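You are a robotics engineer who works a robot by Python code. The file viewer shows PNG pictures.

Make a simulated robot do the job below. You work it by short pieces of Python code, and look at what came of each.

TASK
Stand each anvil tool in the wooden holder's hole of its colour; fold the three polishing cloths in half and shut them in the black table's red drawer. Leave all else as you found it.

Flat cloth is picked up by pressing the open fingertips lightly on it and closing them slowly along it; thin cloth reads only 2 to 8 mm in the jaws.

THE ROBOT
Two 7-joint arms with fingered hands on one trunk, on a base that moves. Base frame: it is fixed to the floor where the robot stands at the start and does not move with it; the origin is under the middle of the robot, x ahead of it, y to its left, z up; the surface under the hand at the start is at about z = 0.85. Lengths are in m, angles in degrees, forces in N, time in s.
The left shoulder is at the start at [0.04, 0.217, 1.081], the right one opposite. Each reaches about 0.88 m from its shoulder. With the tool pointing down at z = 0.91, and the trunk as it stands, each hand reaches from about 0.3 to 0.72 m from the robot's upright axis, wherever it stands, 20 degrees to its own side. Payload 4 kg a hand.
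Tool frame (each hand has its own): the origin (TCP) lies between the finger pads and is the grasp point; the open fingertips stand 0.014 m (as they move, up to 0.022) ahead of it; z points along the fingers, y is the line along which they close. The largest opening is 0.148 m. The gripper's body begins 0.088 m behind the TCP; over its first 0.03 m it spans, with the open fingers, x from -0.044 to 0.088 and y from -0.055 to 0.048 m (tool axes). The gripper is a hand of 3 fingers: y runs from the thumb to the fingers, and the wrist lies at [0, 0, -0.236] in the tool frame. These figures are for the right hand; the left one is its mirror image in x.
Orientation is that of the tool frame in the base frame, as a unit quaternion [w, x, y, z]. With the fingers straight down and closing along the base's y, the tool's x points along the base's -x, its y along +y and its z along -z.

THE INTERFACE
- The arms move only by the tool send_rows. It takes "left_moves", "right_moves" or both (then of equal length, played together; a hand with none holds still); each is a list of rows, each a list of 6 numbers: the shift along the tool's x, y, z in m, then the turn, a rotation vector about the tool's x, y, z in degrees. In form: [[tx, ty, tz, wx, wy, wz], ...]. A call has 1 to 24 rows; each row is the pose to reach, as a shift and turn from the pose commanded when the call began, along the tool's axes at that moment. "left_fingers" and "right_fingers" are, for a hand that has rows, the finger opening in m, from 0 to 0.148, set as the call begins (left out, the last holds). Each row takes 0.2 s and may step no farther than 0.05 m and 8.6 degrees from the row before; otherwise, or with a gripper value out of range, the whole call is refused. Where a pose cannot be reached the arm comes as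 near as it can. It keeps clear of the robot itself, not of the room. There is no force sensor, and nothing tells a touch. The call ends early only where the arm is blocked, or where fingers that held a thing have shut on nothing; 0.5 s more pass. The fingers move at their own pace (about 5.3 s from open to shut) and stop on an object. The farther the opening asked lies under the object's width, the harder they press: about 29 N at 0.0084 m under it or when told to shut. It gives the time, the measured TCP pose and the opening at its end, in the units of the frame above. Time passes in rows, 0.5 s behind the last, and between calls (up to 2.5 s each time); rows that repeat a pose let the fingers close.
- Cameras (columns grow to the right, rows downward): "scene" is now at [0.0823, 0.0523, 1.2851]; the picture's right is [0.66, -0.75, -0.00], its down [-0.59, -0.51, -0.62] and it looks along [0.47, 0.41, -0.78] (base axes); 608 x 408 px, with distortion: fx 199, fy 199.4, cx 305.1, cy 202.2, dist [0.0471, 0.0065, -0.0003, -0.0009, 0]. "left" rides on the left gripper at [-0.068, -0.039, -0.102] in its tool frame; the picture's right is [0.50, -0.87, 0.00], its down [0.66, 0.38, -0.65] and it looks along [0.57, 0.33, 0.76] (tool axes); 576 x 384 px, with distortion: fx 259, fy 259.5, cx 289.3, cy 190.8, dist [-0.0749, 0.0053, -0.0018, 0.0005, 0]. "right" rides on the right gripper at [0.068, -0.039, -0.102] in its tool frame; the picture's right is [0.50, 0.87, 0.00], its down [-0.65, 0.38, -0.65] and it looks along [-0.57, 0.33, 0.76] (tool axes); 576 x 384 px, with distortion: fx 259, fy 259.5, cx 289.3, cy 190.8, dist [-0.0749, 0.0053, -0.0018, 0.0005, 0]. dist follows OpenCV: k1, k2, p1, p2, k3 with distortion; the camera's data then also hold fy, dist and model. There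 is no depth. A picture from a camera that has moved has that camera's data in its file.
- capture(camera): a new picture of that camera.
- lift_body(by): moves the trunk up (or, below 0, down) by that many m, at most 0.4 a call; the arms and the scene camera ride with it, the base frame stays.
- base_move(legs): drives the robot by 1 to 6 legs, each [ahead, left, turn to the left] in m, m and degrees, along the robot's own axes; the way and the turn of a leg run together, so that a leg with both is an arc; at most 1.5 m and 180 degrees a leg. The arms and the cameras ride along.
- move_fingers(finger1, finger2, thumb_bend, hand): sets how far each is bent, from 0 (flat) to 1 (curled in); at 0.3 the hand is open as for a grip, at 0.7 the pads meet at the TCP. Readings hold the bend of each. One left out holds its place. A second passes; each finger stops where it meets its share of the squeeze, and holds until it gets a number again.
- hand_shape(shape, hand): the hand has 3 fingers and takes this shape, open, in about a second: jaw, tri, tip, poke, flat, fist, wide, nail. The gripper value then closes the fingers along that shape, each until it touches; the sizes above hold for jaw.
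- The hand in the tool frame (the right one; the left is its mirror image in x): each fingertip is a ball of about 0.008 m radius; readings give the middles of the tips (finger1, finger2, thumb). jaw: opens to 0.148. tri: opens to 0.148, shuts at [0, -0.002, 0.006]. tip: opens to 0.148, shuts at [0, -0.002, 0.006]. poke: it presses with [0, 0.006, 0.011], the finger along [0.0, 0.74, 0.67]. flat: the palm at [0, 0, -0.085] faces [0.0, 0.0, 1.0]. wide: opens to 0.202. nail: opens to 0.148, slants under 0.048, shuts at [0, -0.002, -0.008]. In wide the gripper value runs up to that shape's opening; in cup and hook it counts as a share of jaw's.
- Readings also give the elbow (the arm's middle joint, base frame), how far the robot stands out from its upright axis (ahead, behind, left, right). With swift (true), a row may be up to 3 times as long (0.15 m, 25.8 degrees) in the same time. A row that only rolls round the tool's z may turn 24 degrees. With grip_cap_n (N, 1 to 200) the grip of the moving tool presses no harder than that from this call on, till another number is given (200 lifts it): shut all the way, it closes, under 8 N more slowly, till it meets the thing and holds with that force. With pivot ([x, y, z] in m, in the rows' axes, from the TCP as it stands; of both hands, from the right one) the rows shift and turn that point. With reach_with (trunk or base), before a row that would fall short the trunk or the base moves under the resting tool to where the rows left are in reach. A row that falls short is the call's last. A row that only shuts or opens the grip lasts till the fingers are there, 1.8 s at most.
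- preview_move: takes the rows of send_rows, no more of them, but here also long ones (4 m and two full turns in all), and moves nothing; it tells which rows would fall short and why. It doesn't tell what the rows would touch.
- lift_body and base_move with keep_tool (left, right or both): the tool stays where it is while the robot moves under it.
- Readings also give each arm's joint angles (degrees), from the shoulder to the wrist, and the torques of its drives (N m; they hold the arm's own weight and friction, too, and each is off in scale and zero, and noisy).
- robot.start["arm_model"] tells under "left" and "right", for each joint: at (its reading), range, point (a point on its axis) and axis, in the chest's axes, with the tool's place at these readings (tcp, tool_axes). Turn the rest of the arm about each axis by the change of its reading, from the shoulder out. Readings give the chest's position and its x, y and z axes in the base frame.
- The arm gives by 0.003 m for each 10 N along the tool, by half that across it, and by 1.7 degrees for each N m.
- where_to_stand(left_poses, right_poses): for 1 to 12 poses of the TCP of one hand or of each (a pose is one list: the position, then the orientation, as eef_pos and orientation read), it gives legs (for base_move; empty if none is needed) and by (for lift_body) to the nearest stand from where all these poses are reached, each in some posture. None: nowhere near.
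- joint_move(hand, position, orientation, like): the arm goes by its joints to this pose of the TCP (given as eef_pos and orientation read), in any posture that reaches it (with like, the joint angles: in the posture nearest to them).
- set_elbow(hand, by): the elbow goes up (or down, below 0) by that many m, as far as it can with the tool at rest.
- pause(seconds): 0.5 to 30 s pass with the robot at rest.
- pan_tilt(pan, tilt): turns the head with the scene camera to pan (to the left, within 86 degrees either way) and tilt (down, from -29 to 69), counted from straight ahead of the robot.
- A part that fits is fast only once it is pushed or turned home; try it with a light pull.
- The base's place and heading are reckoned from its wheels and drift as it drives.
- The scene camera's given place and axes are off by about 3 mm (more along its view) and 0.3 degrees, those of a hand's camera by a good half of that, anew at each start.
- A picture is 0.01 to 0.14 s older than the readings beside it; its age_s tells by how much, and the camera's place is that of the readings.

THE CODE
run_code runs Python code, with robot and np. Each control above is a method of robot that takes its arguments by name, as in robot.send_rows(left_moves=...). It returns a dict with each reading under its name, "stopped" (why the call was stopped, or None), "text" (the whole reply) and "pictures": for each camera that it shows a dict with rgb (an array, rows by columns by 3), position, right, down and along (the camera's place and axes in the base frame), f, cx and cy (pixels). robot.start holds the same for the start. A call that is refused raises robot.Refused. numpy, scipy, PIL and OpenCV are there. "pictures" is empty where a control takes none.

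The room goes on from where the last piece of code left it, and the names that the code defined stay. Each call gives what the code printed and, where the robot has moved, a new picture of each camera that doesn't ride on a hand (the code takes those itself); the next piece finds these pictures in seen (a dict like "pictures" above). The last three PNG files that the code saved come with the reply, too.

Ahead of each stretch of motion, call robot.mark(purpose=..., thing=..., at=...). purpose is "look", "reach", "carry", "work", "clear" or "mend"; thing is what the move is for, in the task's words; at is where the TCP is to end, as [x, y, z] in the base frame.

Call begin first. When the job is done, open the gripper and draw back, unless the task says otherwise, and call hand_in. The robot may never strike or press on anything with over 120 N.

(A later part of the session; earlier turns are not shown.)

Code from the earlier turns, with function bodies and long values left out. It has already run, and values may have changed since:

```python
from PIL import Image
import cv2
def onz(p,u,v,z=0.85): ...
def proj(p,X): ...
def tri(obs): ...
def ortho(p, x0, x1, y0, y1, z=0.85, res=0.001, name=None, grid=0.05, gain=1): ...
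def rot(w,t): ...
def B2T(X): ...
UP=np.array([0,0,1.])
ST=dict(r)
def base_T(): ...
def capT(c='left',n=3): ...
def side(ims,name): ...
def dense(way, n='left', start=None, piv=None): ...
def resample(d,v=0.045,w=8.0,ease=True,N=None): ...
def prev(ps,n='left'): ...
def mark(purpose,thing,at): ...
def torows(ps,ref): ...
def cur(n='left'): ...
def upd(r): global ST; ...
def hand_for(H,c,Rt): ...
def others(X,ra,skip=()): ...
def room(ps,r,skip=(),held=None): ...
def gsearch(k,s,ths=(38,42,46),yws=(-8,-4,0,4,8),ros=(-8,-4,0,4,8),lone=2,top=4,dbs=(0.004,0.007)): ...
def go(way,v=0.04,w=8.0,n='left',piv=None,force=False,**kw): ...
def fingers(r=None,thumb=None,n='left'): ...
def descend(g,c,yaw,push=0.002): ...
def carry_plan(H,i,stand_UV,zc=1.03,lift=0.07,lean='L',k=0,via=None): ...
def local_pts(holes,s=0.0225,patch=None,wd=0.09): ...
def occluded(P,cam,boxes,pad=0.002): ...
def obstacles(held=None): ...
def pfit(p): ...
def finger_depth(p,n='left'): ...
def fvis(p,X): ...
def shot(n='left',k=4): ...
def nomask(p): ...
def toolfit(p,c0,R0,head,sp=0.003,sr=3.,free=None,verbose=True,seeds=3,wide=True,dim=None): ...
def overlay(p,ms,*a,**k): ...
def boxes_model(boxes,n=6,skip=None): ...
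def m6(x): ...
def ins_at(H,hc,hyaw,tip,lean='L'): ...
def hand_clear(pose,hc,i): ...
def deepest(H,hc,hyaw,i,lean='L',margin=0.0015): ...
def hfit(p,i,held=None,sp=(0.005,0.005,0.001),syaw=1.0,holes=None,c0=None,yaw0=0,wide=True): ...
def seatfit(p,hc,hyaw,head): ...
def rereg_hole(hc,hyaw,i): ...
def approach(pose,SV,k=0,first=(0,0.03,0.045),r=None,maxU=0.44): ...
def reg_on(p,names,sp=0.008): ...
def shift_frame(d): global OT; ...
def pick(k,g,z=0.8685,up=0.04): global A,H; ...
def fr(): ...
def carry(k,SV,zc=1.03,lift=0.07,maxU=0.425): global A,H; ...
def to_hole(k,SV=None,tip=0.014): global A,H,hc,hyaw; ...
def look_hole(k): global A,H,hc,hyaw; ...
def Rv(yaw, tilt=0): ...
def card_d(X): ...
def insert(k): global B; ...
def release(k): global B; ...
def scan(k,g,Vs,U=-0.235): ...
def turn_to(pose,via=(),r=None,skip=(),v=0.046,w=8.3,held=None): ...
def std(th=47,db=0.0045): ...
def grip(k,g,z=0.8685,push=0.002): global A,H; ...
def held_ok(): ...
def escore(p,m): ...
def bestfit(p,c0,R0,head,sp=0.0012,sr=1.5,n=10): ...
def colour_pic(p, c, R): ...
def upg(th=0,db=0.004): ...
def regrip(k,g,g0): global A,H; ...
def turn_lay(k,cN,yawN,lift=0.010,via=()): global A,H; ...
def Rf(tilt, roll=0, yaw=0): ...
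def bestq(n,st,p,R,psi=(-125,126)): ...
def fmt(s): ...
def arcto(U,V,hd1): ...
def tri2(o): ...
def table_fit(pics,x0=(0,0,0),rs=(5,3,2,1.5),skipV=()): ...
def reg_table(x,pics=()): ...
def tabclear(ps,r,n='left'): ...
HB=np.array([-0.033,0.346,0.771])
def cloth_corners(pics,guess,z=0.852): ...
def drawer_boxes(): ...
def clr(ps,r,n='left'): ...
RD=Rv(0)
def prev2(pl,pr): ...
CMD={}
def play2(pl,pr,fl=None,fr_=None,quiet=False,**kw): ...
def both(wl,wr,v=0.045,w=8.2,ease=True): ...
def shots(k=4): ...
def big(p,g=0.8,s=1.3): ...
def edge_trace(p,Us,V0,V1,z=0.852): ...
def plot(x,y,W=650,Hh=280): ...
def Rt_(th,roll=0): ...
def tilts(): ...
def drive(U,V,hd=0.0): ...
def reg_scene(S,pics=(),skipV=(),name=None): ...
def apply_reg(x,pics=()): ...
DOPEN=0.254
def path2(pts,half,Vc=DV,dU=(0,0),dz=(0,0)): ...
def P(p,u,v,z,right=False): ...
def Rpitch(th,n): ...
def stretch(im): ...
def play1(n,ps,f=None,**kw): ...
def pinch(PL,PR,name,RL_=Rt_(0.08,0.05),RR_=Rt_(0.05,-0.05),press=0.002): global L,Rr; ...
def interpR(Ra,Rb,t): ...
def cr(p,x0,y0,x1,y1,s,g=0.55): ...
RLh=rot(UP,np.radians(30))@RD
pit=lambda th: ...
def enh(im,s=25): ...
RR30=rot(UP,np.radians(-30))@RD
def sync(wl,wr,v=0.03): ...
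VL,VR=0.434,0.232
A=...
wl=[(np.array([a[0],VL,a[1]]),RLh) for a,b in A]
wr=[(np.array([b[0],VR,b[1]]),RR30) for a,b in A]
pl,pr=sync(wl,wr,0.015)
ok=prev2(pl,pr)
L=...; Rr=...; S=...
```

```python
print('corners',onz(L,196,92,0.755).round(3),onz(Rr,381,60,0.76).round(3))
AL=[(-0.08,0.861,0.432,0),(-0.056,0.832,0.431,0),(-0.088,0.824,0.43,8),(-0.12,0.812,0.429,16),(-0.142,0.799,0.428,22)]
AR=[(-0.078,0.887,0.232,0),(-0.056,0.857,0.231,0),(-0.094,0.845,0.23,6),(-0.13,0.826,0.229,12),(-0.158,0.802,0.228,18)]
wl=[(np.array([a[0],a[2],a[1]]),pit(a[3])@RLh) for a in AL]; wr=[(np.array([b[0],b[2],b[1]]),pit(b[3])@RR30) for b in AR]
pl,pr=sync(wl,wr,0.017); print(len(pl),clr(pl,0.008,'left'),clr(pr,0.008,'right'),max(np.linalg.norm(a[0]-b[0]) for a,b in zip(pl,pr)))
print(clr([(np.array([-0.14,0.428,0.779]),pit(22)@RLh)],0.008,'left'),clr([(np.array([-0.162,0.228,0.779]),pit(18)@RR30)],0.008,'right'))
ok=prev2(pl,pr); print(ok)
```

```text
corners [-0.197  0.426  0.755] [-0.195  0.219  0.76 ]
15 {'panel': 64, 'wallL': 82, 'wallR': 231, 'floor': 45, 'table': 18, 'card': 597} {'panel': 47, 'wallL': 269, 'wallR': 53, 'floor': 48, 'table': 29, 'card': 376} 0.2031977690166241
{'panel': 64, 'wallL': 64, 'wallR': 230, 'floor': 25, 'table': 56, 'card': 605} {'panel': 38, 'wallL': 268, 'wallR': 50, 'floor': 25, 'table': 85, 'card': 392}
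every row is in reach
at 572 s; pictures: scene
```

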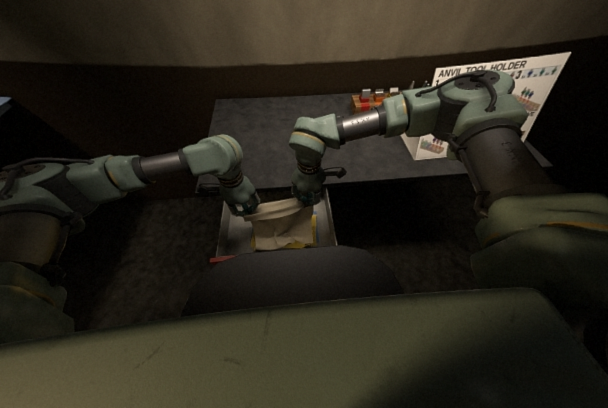

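```python
mark('work','cream polishing cloth',[-0.142,0.428,0.78])
r=play2(pl,pr)
L,Rr=shots(8); side([big(L,0.6),big(Rr,0.7)],'a.png'); S=capT('scene',10); Image.fromarray(cr(S,215,185,335,260,10,0.6)).save('b.png')
```

```text
left tcp [-0.1422  0.4285  0.7969] err [-0.2  0.5 -2.1] 0.38 q [59, 29, -86, 87, 117, -108, -58] w 0.0018 [[-0.0066, 0.0055, 0.0061], [0.0088, 0.006, 0.0068], [0.0002, -0.0087, 0.0055]]
right tcp [-0.1575  0.2301  0.8017] err [ 0.5  2.1 -0.3] 0.30 q [73, 17, -109, 90, -114, 85, 78] w 0.0029 [[0.0085, 0.0058, 0.0063], [-0.0094, 0.0052, 0.0069], [-0.0003, -0.0086, 0.007]]
t 575.7 chest 1.2583
at 576 s; pictures: scene, a.png, b.png
```

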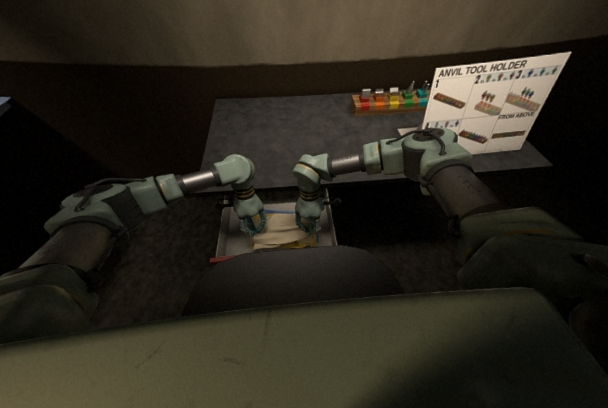

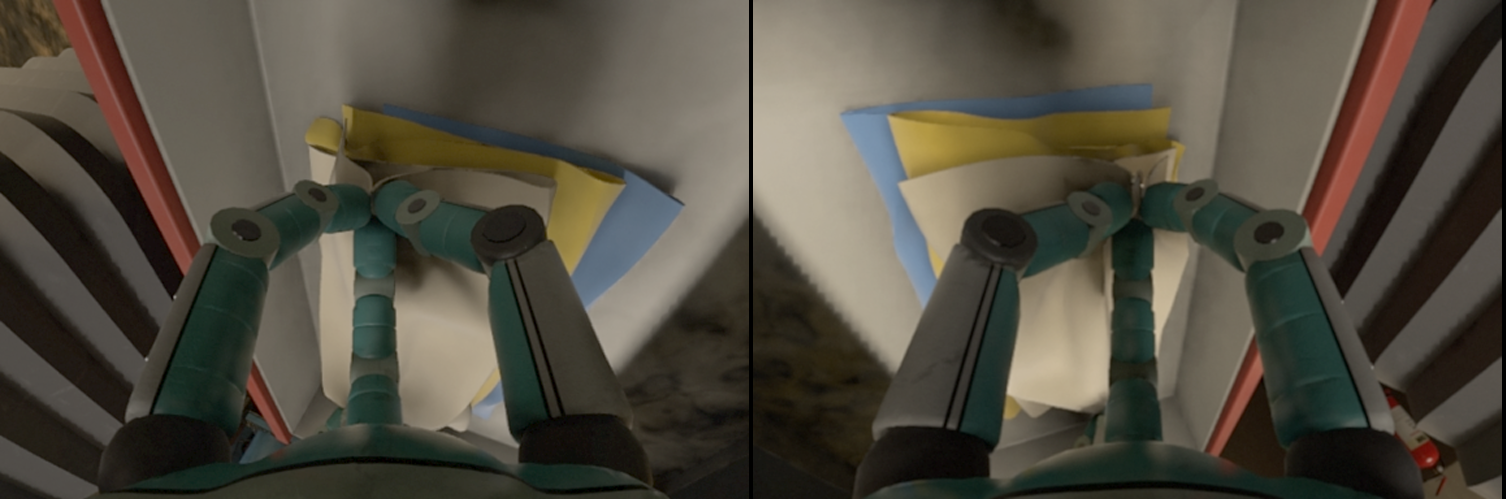

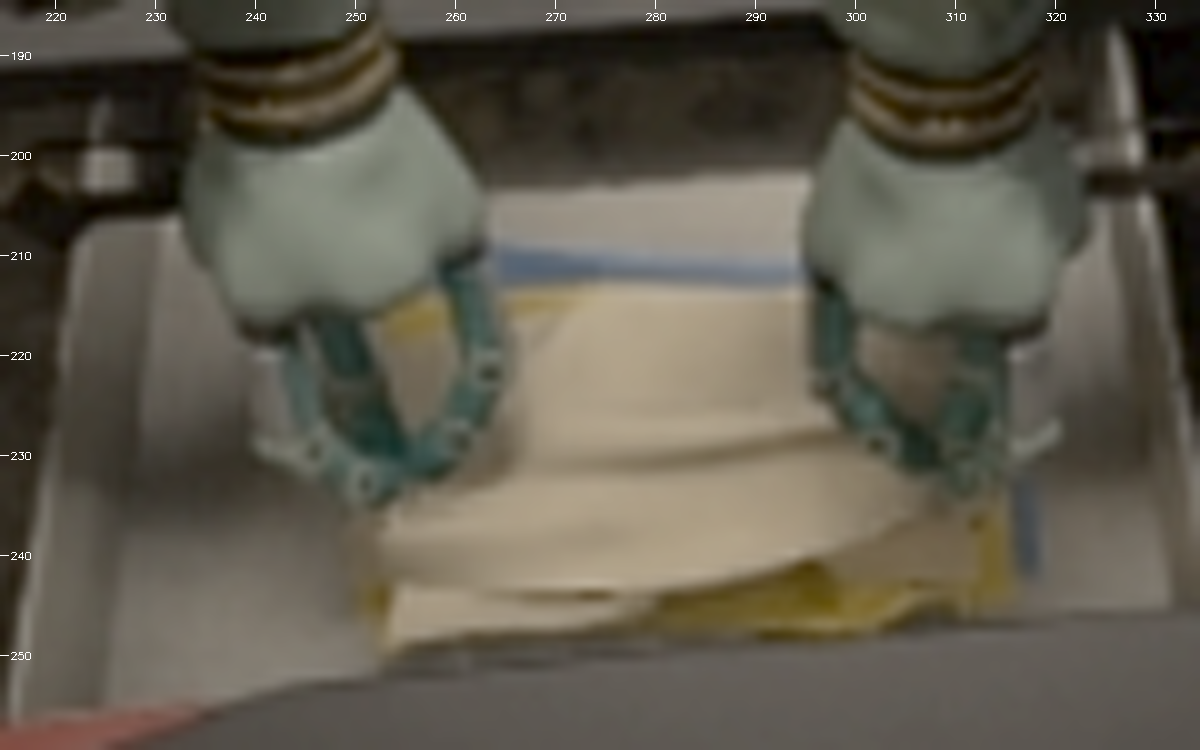

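```python
print('flapL',tri([(L,264,92),(S,250,241)]),'botL',tri([(L,238,112),(S,254,248.5)]),'botR',tri([(Rr,323,113),(S,312,243)]))
wl=[(np.array([-0.145,0.427,0.79]),pit(22)@RLh),(np.array([-0.144,0.427,0.781]),pit(22)@RLh)]
wr=[(np.array([-0.163,0.227,0.79]),pit(18)@RR30),(np.array([-0.164,0.226,0.781]),pit(18)@RR30)]
pl,pr=sync(wl,wr,0.007)
r=play2(pl,pr)
L,Rr=shots(8); side([enh(cr(L,200,60,440,260,3,0.6)),enh(cr(Rr,130,60,370,260,3,0.7))],'a.png'); S=capT('scene',10); Image.fromarray(cr(S,215,185,335,260,10,0.6)).save('b.png')
```

```text
flapL (array([-0.17008471,  0.45332593,  0.76367174]), [0.0004, 0.0004]) botL (array([-0.19533063,  0.43701043,  0.75672458]), [0.0031, 0.0031]) botR (array([-0.19630597,  0.2268009 ,  0.75260788]), [0.0038, 0.0038])
left tcp [-0.1445  0.4276  0.7796] err [-0.5  0.6 -1.4] 0.38 q [57, 28, -86, 85, 115, -107, -60] w 0.0018 [[-0.0066, 0.0055, 0.0061], [0.0088, 0.006, 0.0068], [0.0002, -0.0087, 0.0055]]
right tcp [-0.1632  0.2277  0.7806] err [ 0.8  1.7 -0.4] 0.35 q [71, 17, -109, 88, -115, 84, 78] w 0.0029 [[0.0085, 0.0058, 0.0063], [-0.0094, 0.0052, 0.0069], [-0.0003, -0.0086, 0.007]]
t 577.1 chest 1.2583
at 577 s; pictures: scene, a.png, b.png
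```

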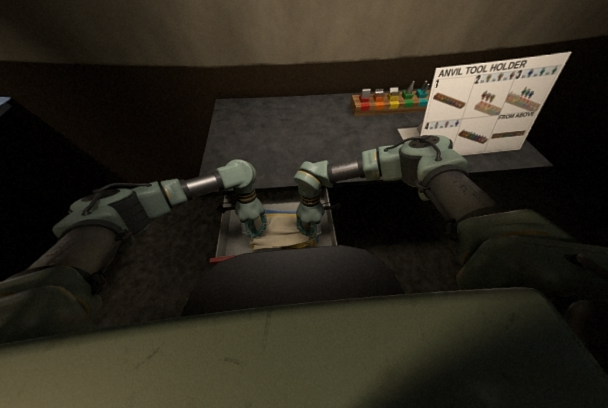

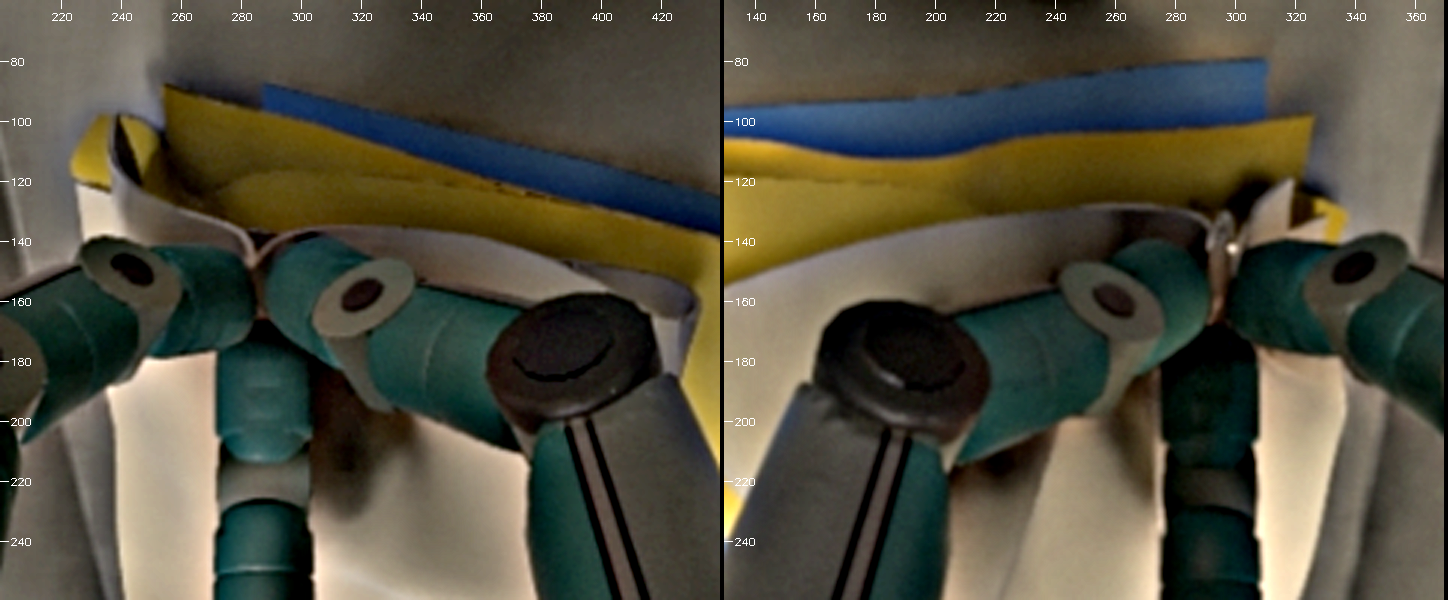

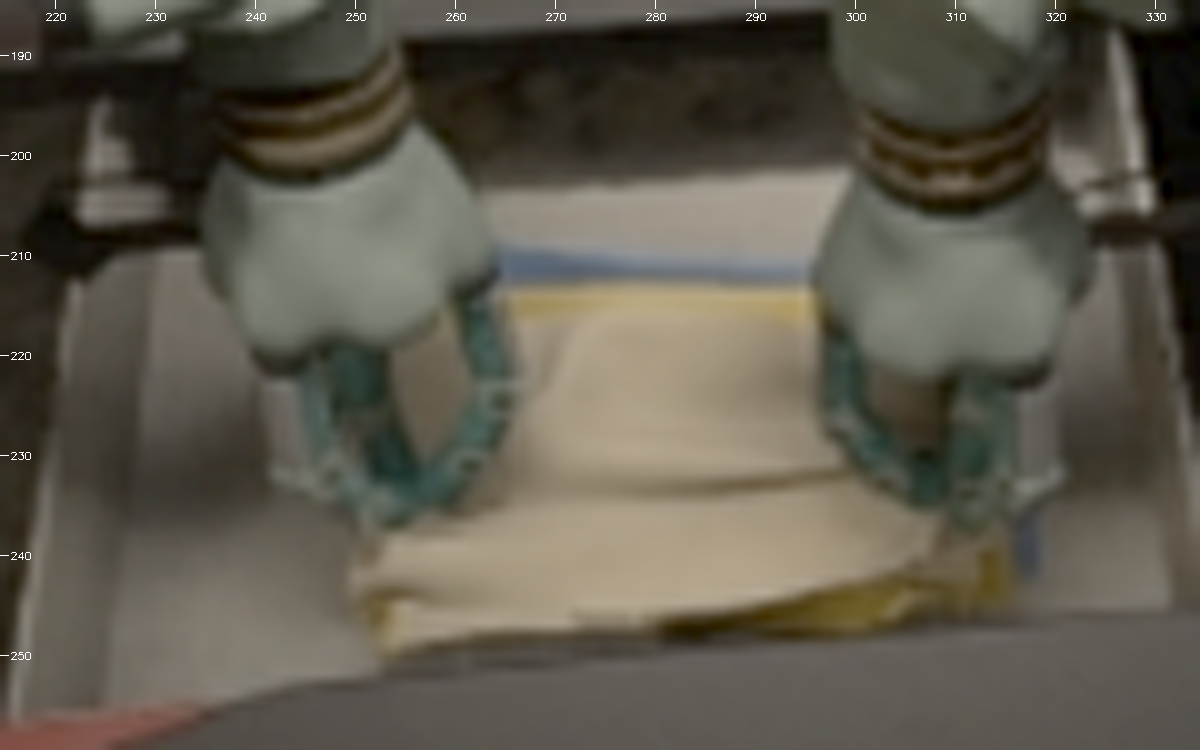

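```python
mark('clear','cream polishing cloth',[-0.11,0.33,0.9])
ql=CMD['left'][0]; q=CMD['right'][0]
dz=[0.0005,0.001,0.002,0.004,0.007,0.012,0.02,0.032,0.05,0.072,0.094,0.11,0.119]
f=[0.92,0.8,0.66,0.52,0.4,0.3,0.2,0.12,0.06,0.02,0,0,0]
pl=[(ql+[0.4*max(0,z-0.025),0,z],pit(22*k)@RLh) for z,k in zip(dz,f)]
pr=[(q+[0.6*max(0,z-0.025),0,z],pit(18*k)@RR30) for z,k in zip(dz,f)]
rs=[min(0.03,0.008+0.0028*(i+1)) for i in range(len(dz))]
print([clr([p_],r_,'left')['floor'] for p_,r_ in zip(pl,rs)],clr(pl,0.03,'left'),clr(pr,0.03,'right'))
r=play2(pl,pr,fl=0.045,fr_=0.045)
S=capT('scene',8); L,Rr=shots(10)
a=ortho(L,-0.23,-0.01,0.32,0.50,0.755,0.0003,grid=0.02,gain=1.5); b=ortho(Rr,-0.23,-0.01,0.17,0.35,0.755,0.0003,grid=0.02,gain=1.1)
side([a,b],'c.png'); side([big(L,0.7),big(Rr,0.8)],'a.png'); Image.fromarray(cr(S,215,185,335,260,10,0.7)).save('b.png')
```

```text
[27, 27, 28, 30, 33, 39, 47, 60, 79, 101, 123, 139, 148] {'panel': 39, 'wallL': 67, 'wallR': 214, 'floor': 21, 'table': 64, 'card': 599} {'panel': 19, 'wallL': 255, 'wallR': 40, 'floor': 23, 'table': 80, 'card': 393}
left tcp [-0.1061  0.4277  0.8986] err [ 0.3  0.7 -1.4] 0.35 q [69, 36, -84, 111, 107, -109, -40] w 0.0454 [[-0.027, 0.0152, 0.0059], [0.027, 0.0158, 0.0062], [0.0002, -0.0302, 0.0062]]
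right tcp [-0.1065  0.2281  0.8991] err [ 1.1  2.1 -0.9] 0.37 q [86, 20, -108, 106, -125, 87, 92] w 0.0446 [[0.0262, 0.015, 0.0064], [-0.0274, 0.015, 0.0055], [0.0005, -0.0316, 0.0064]]
t 580.2 chest 1.2575
at 580 s; pictures: scene, c.png, a.png, b.png
```

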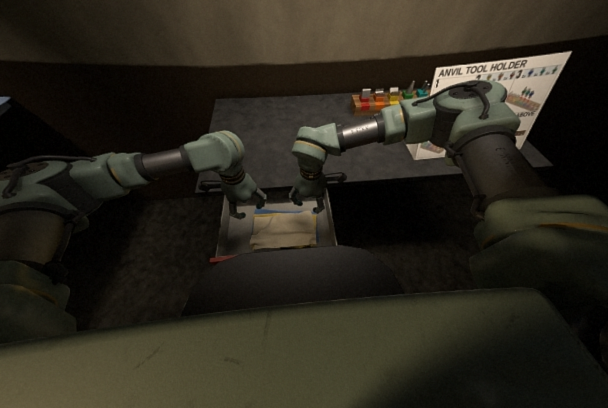

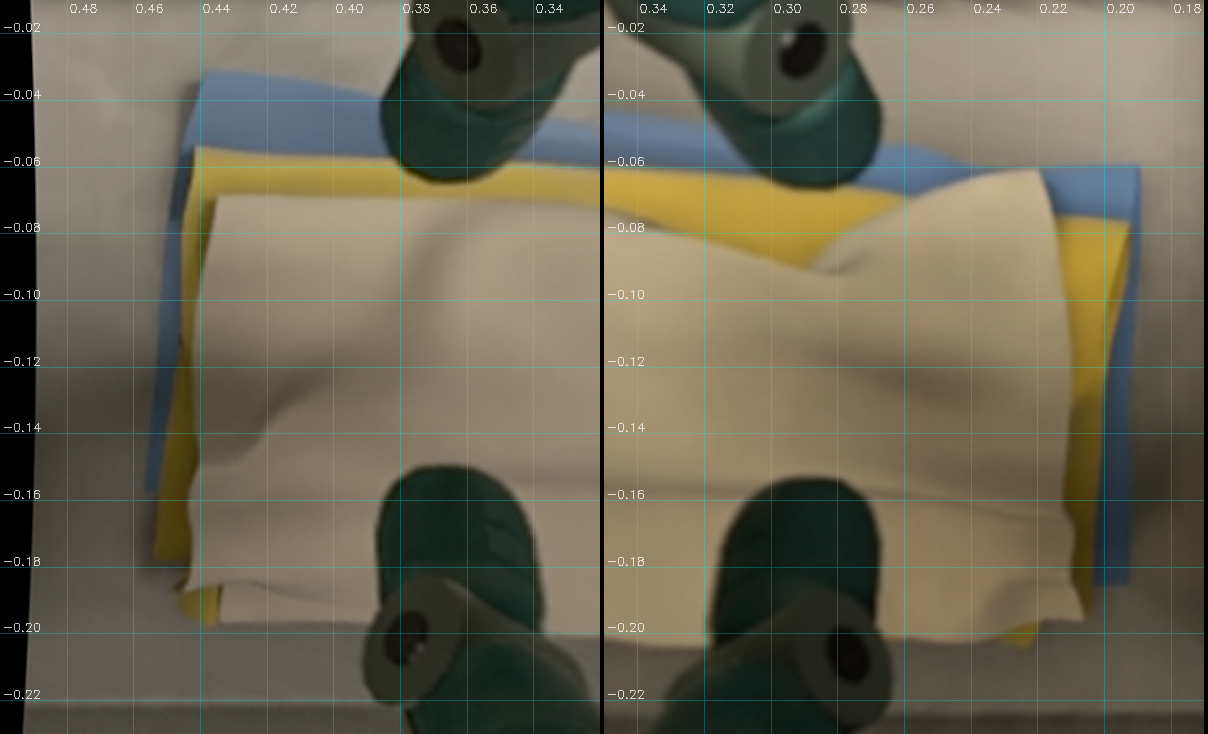

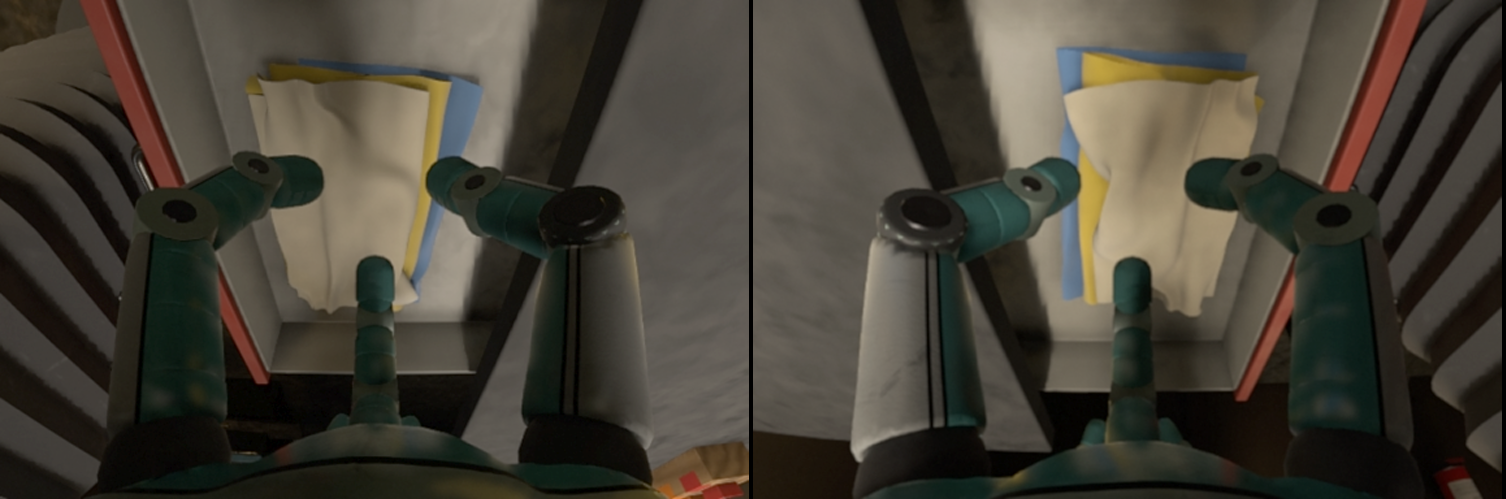

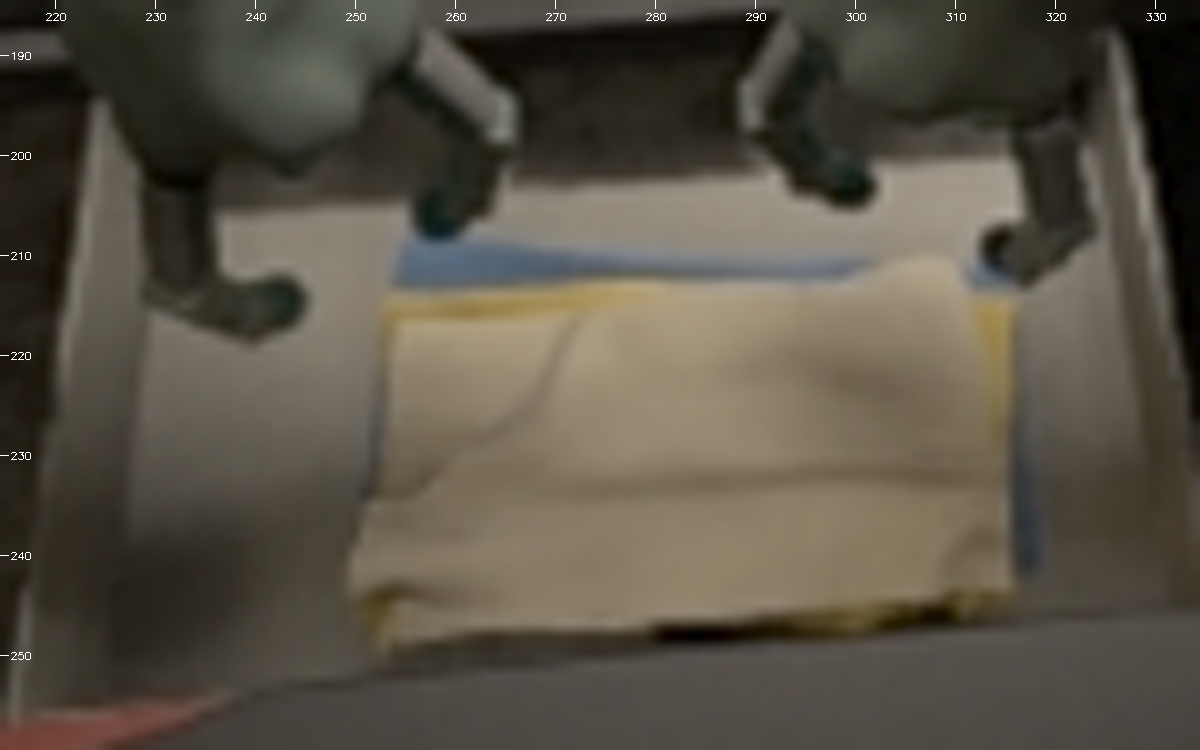

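```python
side([enh(cr(L,180,40,380,255,3,0.7),10),enh(cr(Rr,220,30,410,255,3,0.8),10)],'a.png')
for nm,o in (('foldR',[(Rr,241,73),(L,320,231)]),('foldL',[(L,329,70),(Rr,264,233)]),('ridgeL',[(L,228,63),(Rr,340,242)]),('ridgeR',[(Rr,354,65),(L,252,240)]),('cornerR',[(Rr,387,58),(L,232,229)])):
    X,e=tri(o); print(nm,X.round(3),e)
# silhouette of back fold seen from scene and from L: height estimate in the middle
for z in (0.76,0.77,0.78,0.79): print(z,onz(S,282,212.5,z).round(3),onz(L,322,150,z).round(3),onz(Rr,264,185,z).round(3))
```

```text
foldR [-0.063  0.218  0.761] [0.0011, 0.0011]
foldL [-0.071  0.437  0.761] [0.0004, 0.0004]
ridgeL [-0.169  0.444  0.769] [0.0111, 0.0111]
ridgeR [-0.161  0.209  0.77 ] [0.0014, 0.0014]
cornerR [-0.194  0.207  0.749] [0.0024, 0.0024]
0.76 [-0.061  0.336  0.76 ] [-0.07   0.353  0.76 ] [-0.077  0.348  0.76 ]
0.77 [-0.067  0.335  0.77 ] [-0.071  0.359  0.77 ] [-0.078  0.34   0.77 ]
0.78 [-0.073  0.334  0.78 ] [-0.073  0.365  0.78 ] [-0.079  0.332  0.78 ]
0.79 [-0.078  0.333  0.79 ] [-0.074  0.372  0.79 ] [-0.081  0.324  0.79 ]
at 580 s; pictures: a.png
```

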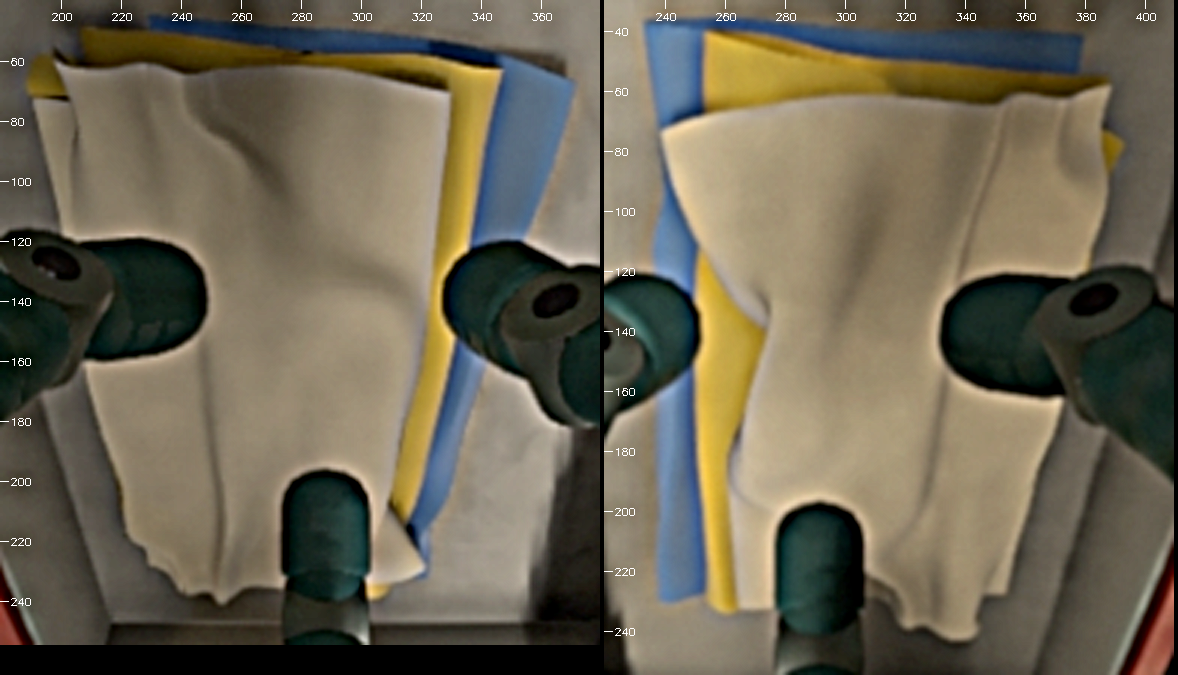

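```python
print(HB,DOPEN,B2T(np.zeros(3)).round(3),ST['stands out'],ST['trunk travel left (down, up)'] if 'trunk travel left (down, up)' in ST else None)
print(Rf(20,180).round(3)); print((pit(-70)@RD).round(3))
print(ST['robot x, y, heading'],ST['chest position'], B2T(np.array(ST['chest position'])))
```

```text
[-0.033  0.346  0.771] 0.254 [-0.386  0.001  0.   ] [0.5, 0.28, 0.47, 0.38] [-0.429, 0.077]
[[ 0.    -0.342  0.94 ]
 [-1.    -0.     0.   ]
 [ 0.    -0.94  -0.342]]
[[ 0.    -0.342  0.94 ]
 [-1.     0.     0.   ]
 [ 0.    -0.94  -0.342]]
[-0.203, 0.2427, 10.4] [-0.2019, 0.2507, 1.2575] [-0.53906793  0.28429437  1.2575    ]
at 580 s; pictures: none, as the robot has not moved
```

```python
mark('work','cream polishing cloth',[-0.117,0.337,0.763])
Pp=np.array([-0.117,0.337,0.7635]); RRrest=rot(UP,np.radians(-15))@RD
wl=[(np.array([-0.112,0.38,0.875]),interpR(RLh,RD,0.5)),(Pp+[0,0.002,0.06],RD),(Pp+[0,0,0.02],RD),(Pp+[0,0,0.006],RD),(Pp,RD)]
wr=[(np.array([-0.125,0.165,0.925]),RR30),(np.array([-0.15,0.10,0.955]),interpR(RR30,RRrest,0.6)),(np.array([-0.162,0.07,0.968]),RRrest),(np.array([-0.165,0.063,0.97]),RRrest),(np.array([-0.165,0.062,0.97]),RRrest)]
pl,pr=sync(wl,wr,0.028); ok=prev2(pl,pr); print(len(pl),ok,clr(pl,0.033,'left'),clr(pr,0.033,'right'))
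# push poses as they will be after side-stepping by dV
dV=-0.245; Rp=pit(-62)@RD
test=[(np.array([-0.115,0.35,0.86]),RD),(np.array([-0.22,0.50,0.90]),pit(-25)@RD),(np.array([-0.33,0.346-dV,0.86]),Rp),(np.array([-0.325,0.346-dV,0.772]),Rp),(np.array([-0.18,0.346-dV,0.772]),Rp),(np.array([-0.04,0.346-dV,0.772]),Rp)]
print(robot.preview_move(left_moves=torows(test,cur('left')))['text'][:600])
```

```text
10 every row is in reach {'panel': 76, 'wallL': 134, 'wallR': 130, 'floor': 12, 'table': 49, 'card': 530} {'panel': 118, 'wallL': 305, 'wallR': 97, 'floor': 157, 'table': 90, 'card': 340}
left hand would fall short: row 2, 3, 4, 5 (row 2: joint 4 at its end (1 is at the shoulder); short by 0.04 m and 5.0 degrees; another posture of the arm reaches the last pose; with reach_with the robot looks for a place from which the rows are in reach)
left fingertips at the last pose, as now bent (base frame): [[0.226, 0.669, 0.756], [0.235, 0.616, 0.755], [0.252, 0.646, 0.796]]
at 580 s; pictures: scene
```

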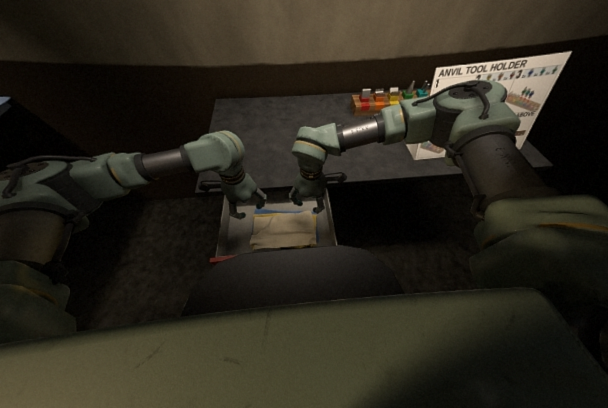

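```python
r=play2(pl,pr); tilts()
L=shot('left',6); Image.fromarray(big(L,0.7,1.6)).save('a.png')
W=[(Pp+[0,0,0.03],RD),(np.array([-0.118,0.36,0.845]),RD),(np.array([-0.125,0.50,0.875]),pit(-6)@RD),(np.array([-0.15,0.64,0.865]),pit(-18)@RD),(np.array([-0.24,0.675,0.81]),pit(-42)@RD),(np.array([-0.335,0.63,0.78]),Rp)]
for dV in(-0.27,):
    test=W+[(np.array([-0.325,0.346-dV,0.772]),Rp),(np.array([-0.18,0.346-dV,0.772]),Rp),(np.array([-0.04,0.346-dV,0.772]),Rp)]
    print(robot.preview_move(left_moves=torows(test,cur('left')))['text'][:400])
```

```text
left tcp [-0.117   0.3382  0.7616] err [-0.   1.2 -1.9] 0.49 q [52, 20, -84, 93, 86, -102, -75] w 0.045 [[-0.027, 0.0152, 0.0059], [0.027, 0.0158, 0.0062], [0.0002, -0.0302, 0.0062]]
right tcp [-0.1637  0.0632  0.9693] err [ 1.3  1.2 -0.7] 0.26 q [99, 49, -113, 129, -122, 88, 69] w 0.0446 [[0.0262, 0.015, 0.0064], [-0.0274, 0.015, 0.0055], [0.0005, -0.0316, 0.0064]]
t 583.5 chest 1.258
left thumb-down 0.29 roll 0.35 z 0.7616 J1 tq 13.54 | right thumb-down -0.22 roll -0.13 z 0.9693 J1 tq 12.66 | 
every row is in reach
left fingertips at the last pose, as now bent (base frame): [[0.22, 0.692, 0.754], [0.23, 0.639, 0.754], [0.246, 0.67, 0.795]]
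at 584 s; pictures: scene, a.png
```

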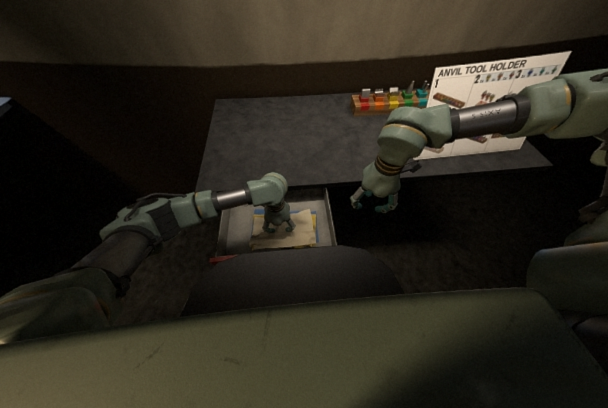

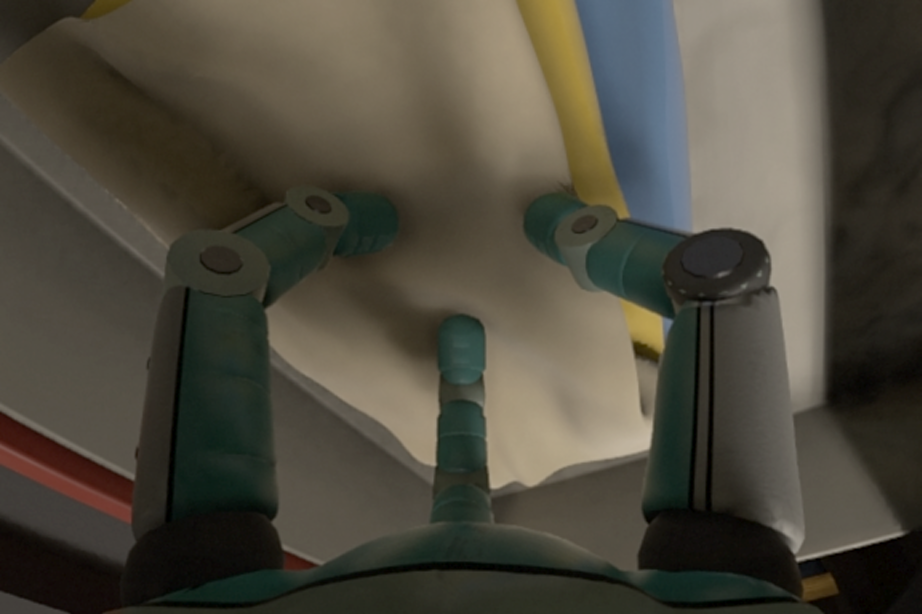

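```python
mark('clear','cream polishing cloth',[-0.12,0.42,0.88])
ps=[(np.array(p),RD) for p in ([-0.117,0.337,0.772],[-0.117,0.337,0.792],[-0.117,0.34,0.82],[-0.118,0.355,0.85],[-0.119,0.385,0.872],[-0.12,0.415,0.882])]
r=play1('left',ps)
S=capT('scene',10); L=shot('left',10)
Image.fromarray(enh(cr(L,150,0,470,300,3,0.7),12)).save('a.png'); Image.fromarray(cr(S,215,185,335,260,10,0.7)).save('b.png')
```

```text
left tcp [-0.1195  0.4166  0.8805] err [ 0.5  1.6 -1.5] 0.30 w 0.045 [[-0.027, 0.0152, 0.0059], [0.027, 0.0158, 0.0062], [0.0002, -0.0302, 0.0062]] tq [14.59, 2.77, 6.23, 0.01]
at 585 s; pictures: scene, a.png, b.png
```

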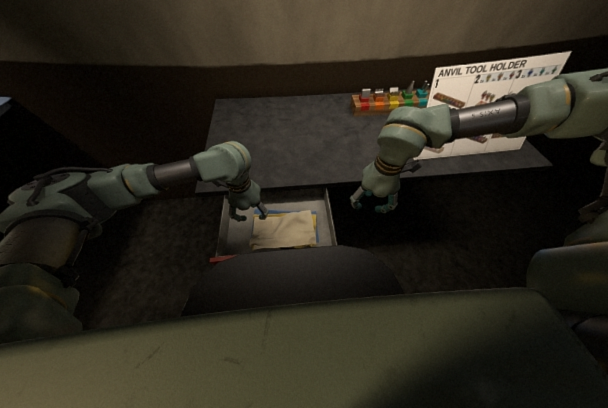

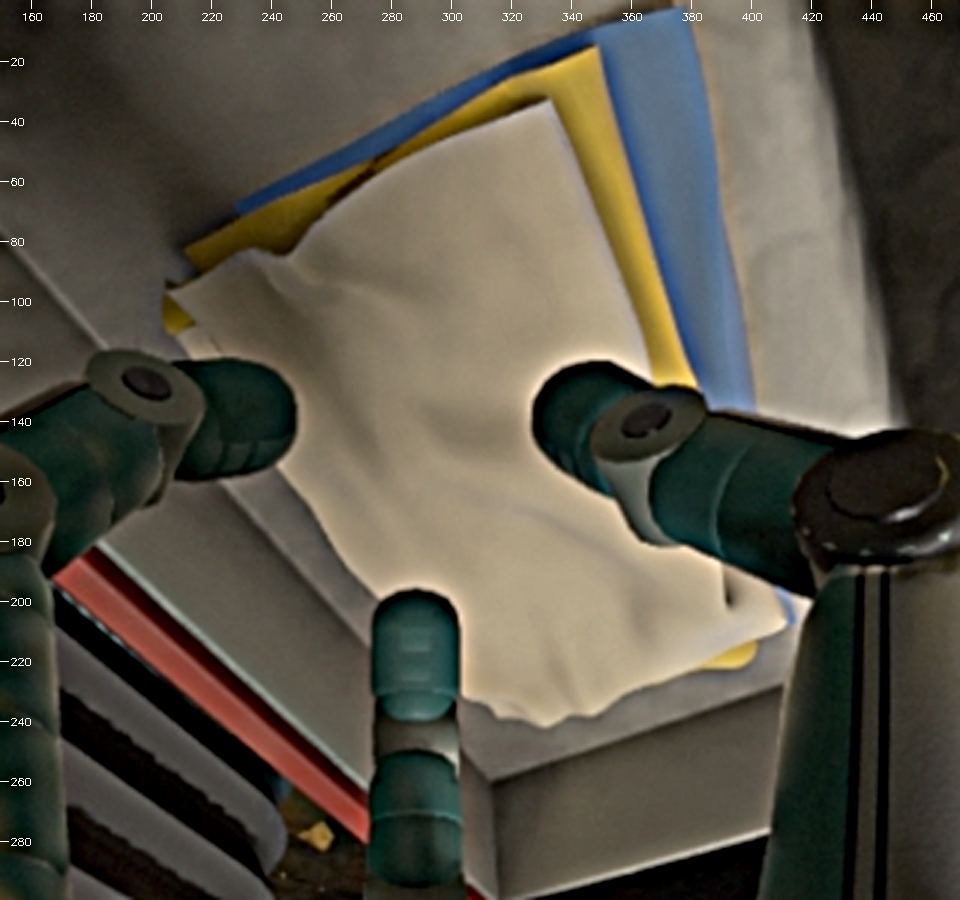

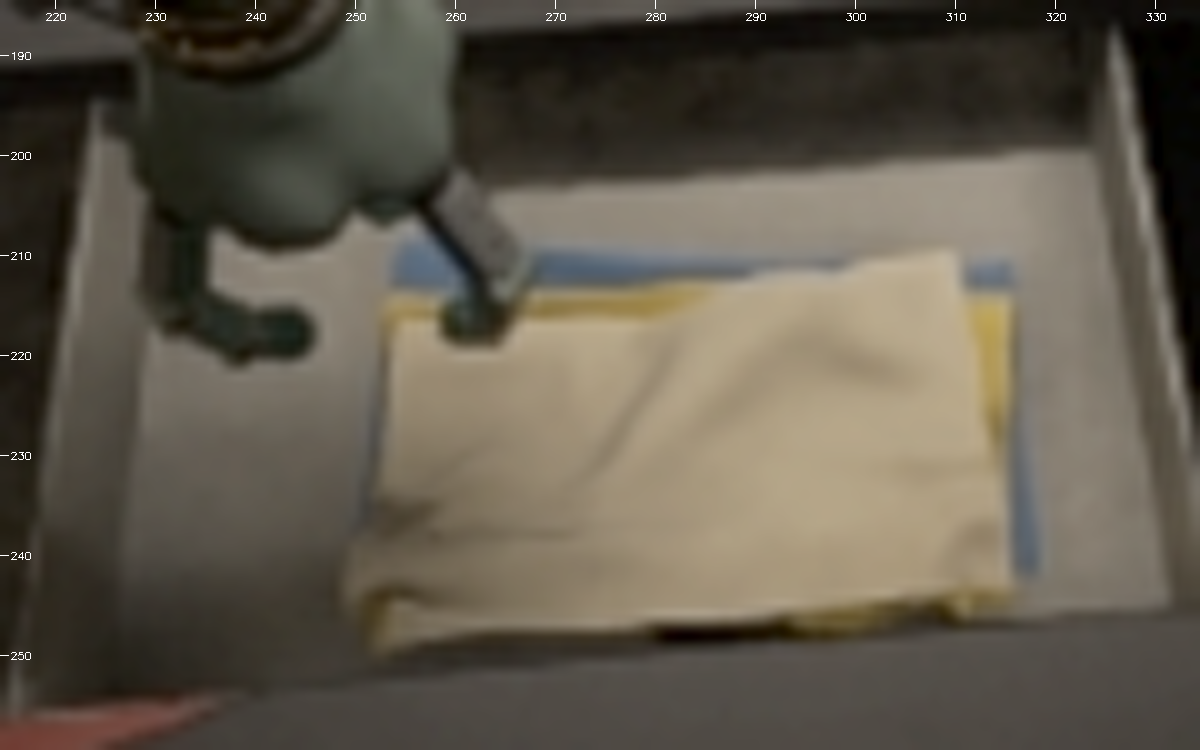

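```python
mark('reach','red drawer',[-0.335,0.346,0.773])
W=[(np.array([-0.125,0.52,0.882]),pit(-6)@RD),(np.array([-0.15,0.645,0.865]),pit(-18)@RD),(np.array([-0.24,0.68,0.81]),pit(-42)@RD),(np.array([-0.315,0.655,0.782]),pit(-58)@RD),(np.array([-0.338,0.618,0.775]),Rp)]
ps=resample(dense(W,'left',start=CMD.get('left')),0.04,8.0,True)
ok=prev(ps,'left'); print(len(ps),ok,clr(ps,0.03,'left'))
if 'every' in ok and len(ps)<=24:
    r=play1('left',ps,f=0.006); print(ST['left_joint angles'],ST['left_elbow'],ST['stands out'])
    L=shot('left',4); Image.fromarray(big(L,0.55,1.6)).save('a.png')
```

```text
14 every row is in reach {'panel': 56, 'wallL': 51, 'wallR': 252, 'floor': 105, 'table': 77, 'card': 625}
left tcp [-0.3369  0.6199  0.7739] err [ 1.1  1.9 -1.1] 0.43 w 0.0065 [[-0.0089, 0.0056, 0.005], [0.0093, 0.0048, 0.0053], [0.0005, -0.0105, 0.0059]] tq [-1.6, 11.28, 0.72, 2.11]
[-20.0, 64.5, -72.4, 117.2, -51.2, -82.5, -32.5] [-0.317, 0.772, 1.084] [0.45, 0.28, 0.61, 0.55]
at 589 s; pictures: scene, a.png
```

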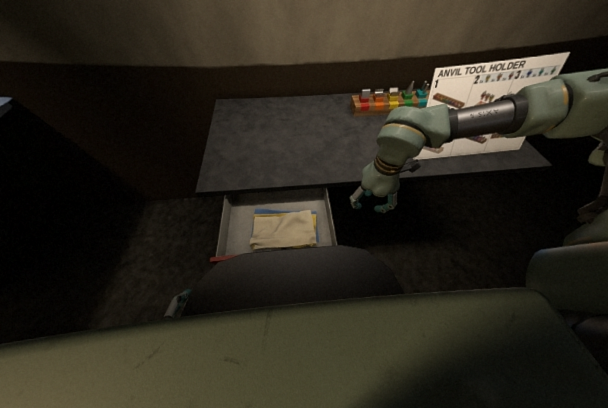

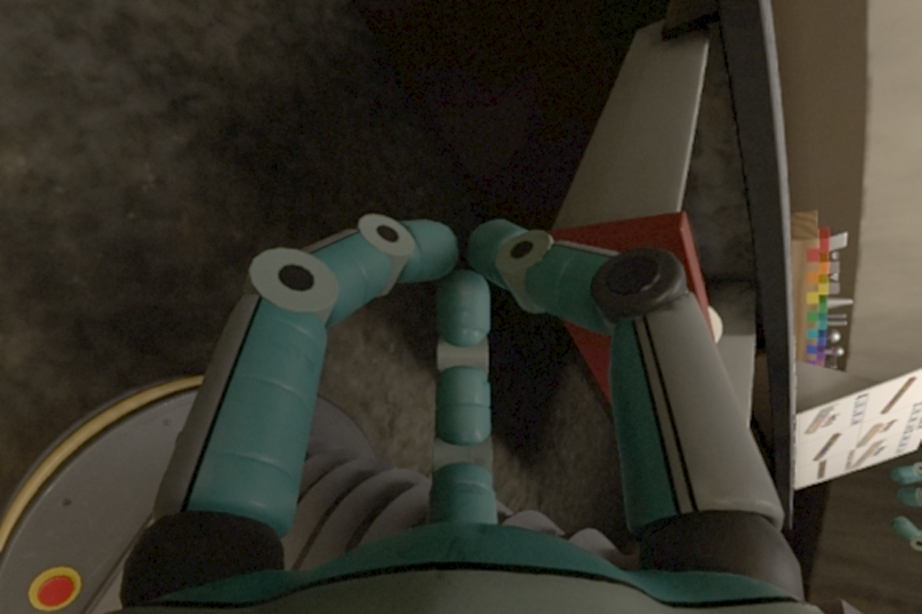

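```python
r=upd(robot.base_move(legs=[[-0.002,-0.273,0]])); CMD.clear()
print(base_T(),cur('left')[0].round(4),B2T(np.array(ST['chest position'])).round(4))
S=capT('scene',8); x=reg_scene(S,name='c.png'); print(x)
L=shot('left',8)
im=big(L,0.55,2.0)
bar=[np.array([HB[0]-DOPEN,V,HB[2]]) for V in (0.29,0.346,0.40)]
for X in bar:
    u,v=proj(L,X[None])[0]; cv2.circle(im,(int((u+.5)*2),int((v+.5)*2)),4,(255,255,0),1)
for X in ([0.009-DOPEN,0.561,0.815],[0.009-DOPEN,0.131,0.815],[0.009-DOPEN,0.131,0.727],[0.009-DOPEN,0.4,0.815],[0.009-DOPEN,0.4,0.727],[0.009-DOPEN,0.25,0.727]):
    u,v=proj(L,np.array([X]))[0]; cv2.circle(im,(int((u+.5)*2),int((v+.5)*2)),4,(0,255,255),1)
Image.fromarray(im).save('a.png')
```

```text
(np.float64(-0.545788158268197), np.float64(0.00705871932175454), np.float64(0.2076401295729351)) [-0.3406  0.3451  0.7741] [-0.5436  0.0082  1.2582]
fit n=111 med=0.18 in=0.83 [0.0041 0.0105 0.3475]
[0.00411975 0.01046081 0.34745038]
at 592 s; pictures: scene, c.png, a.png
```

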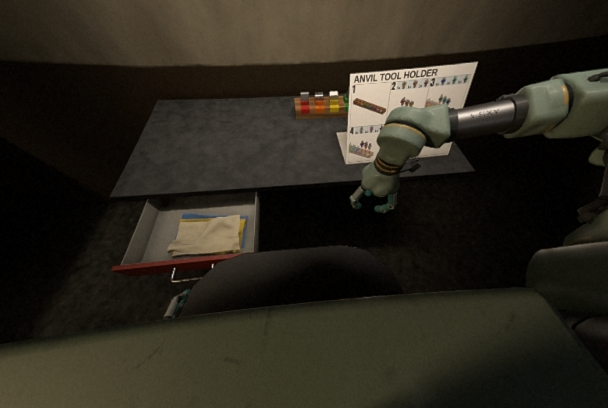

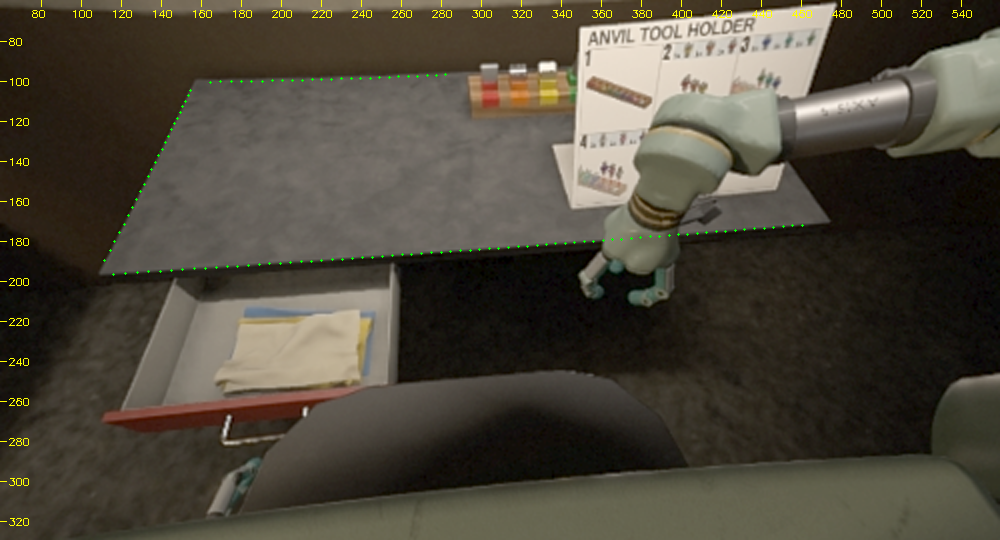

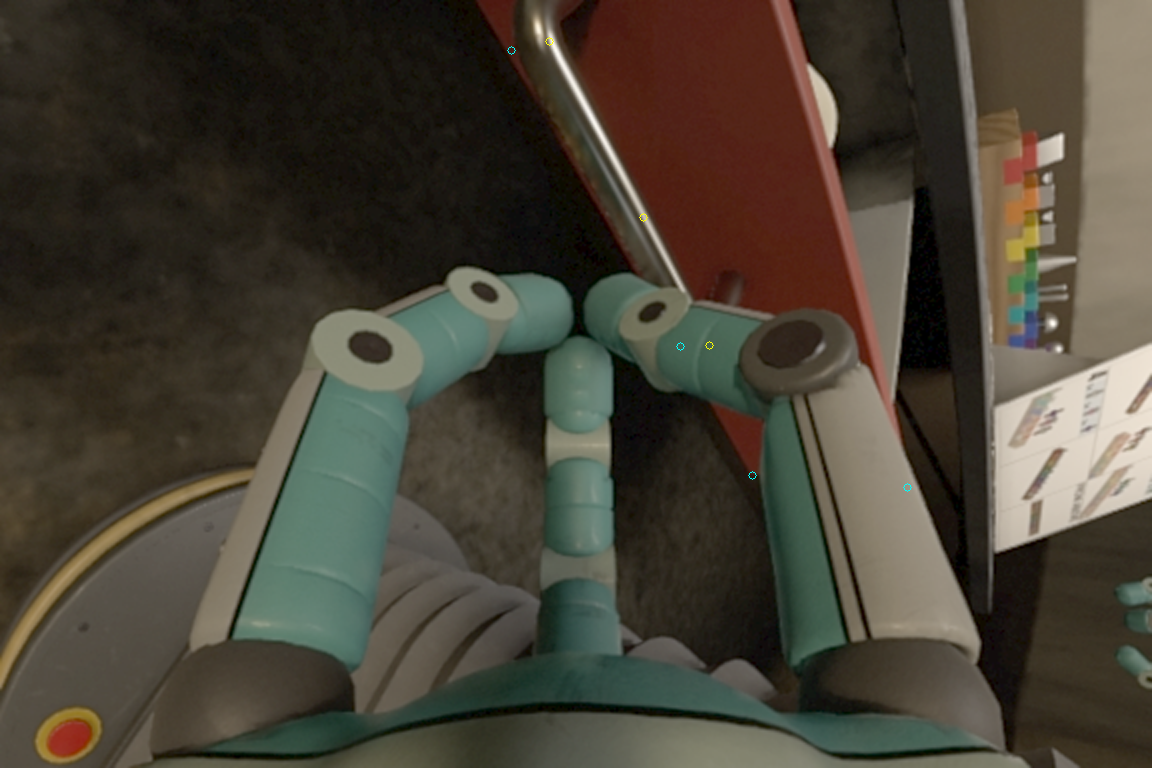

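```python
apply_reg(x,[S]); S=capT('scene',8); L=shot('left',8)
Image.fromarray(cr(S,155,255,225,295,14,0.6)).save('b.png')
print(cur('left')[0].round(4),cur('left')[1].round(3))
for (u,v) in((548/2,75/2),(596/2,165/2),(645/2,255/2)):
    print([onz(L,u,v,z).round(4).tolist() for z in(0.765,0.771,0.777)])
for (u,v) in((178,280.3),(194,279)):
    print('S',[onz(S,u,v,z).round(4).tolist() for z in(0.765,0.771,0.777)])
```

```text
base [-0.5478  0.0025 -0.1398]
[-0.34    0.3394  0.7739] [[-0.006 -0.475  0.88 ]
 [-1.     0.005 -0.004]
 [-0.003 -0.88  -0.475]]
[[-0.2856, 0.3867, 0.765], [-0.294, 0.388, 0.771], [-0.3023, 0.3894, 0.777]]
[[-0.2867, 0.3596, 0.765], [-0.2949, 0.3627, 0.771], [-0.3032, 0.3658, 0.777]]
[[-0.2871, 0.3264, 0.765], [-0.2954, 0.3317, 0.771], [-0.3036, 0.3369, 0.777]]
S [[-0.2863, 0.3919, 0.765], [-0.2878, 0.3884, 0.771], [-0.2893, 0.385, 0.777]]
S [[-0.2878, 0.343, 0.765], [-0.2893, 0.34, 0.771], [-0.2908, 0.337, 0.777]]
at 592 s; pictures: b.png
```

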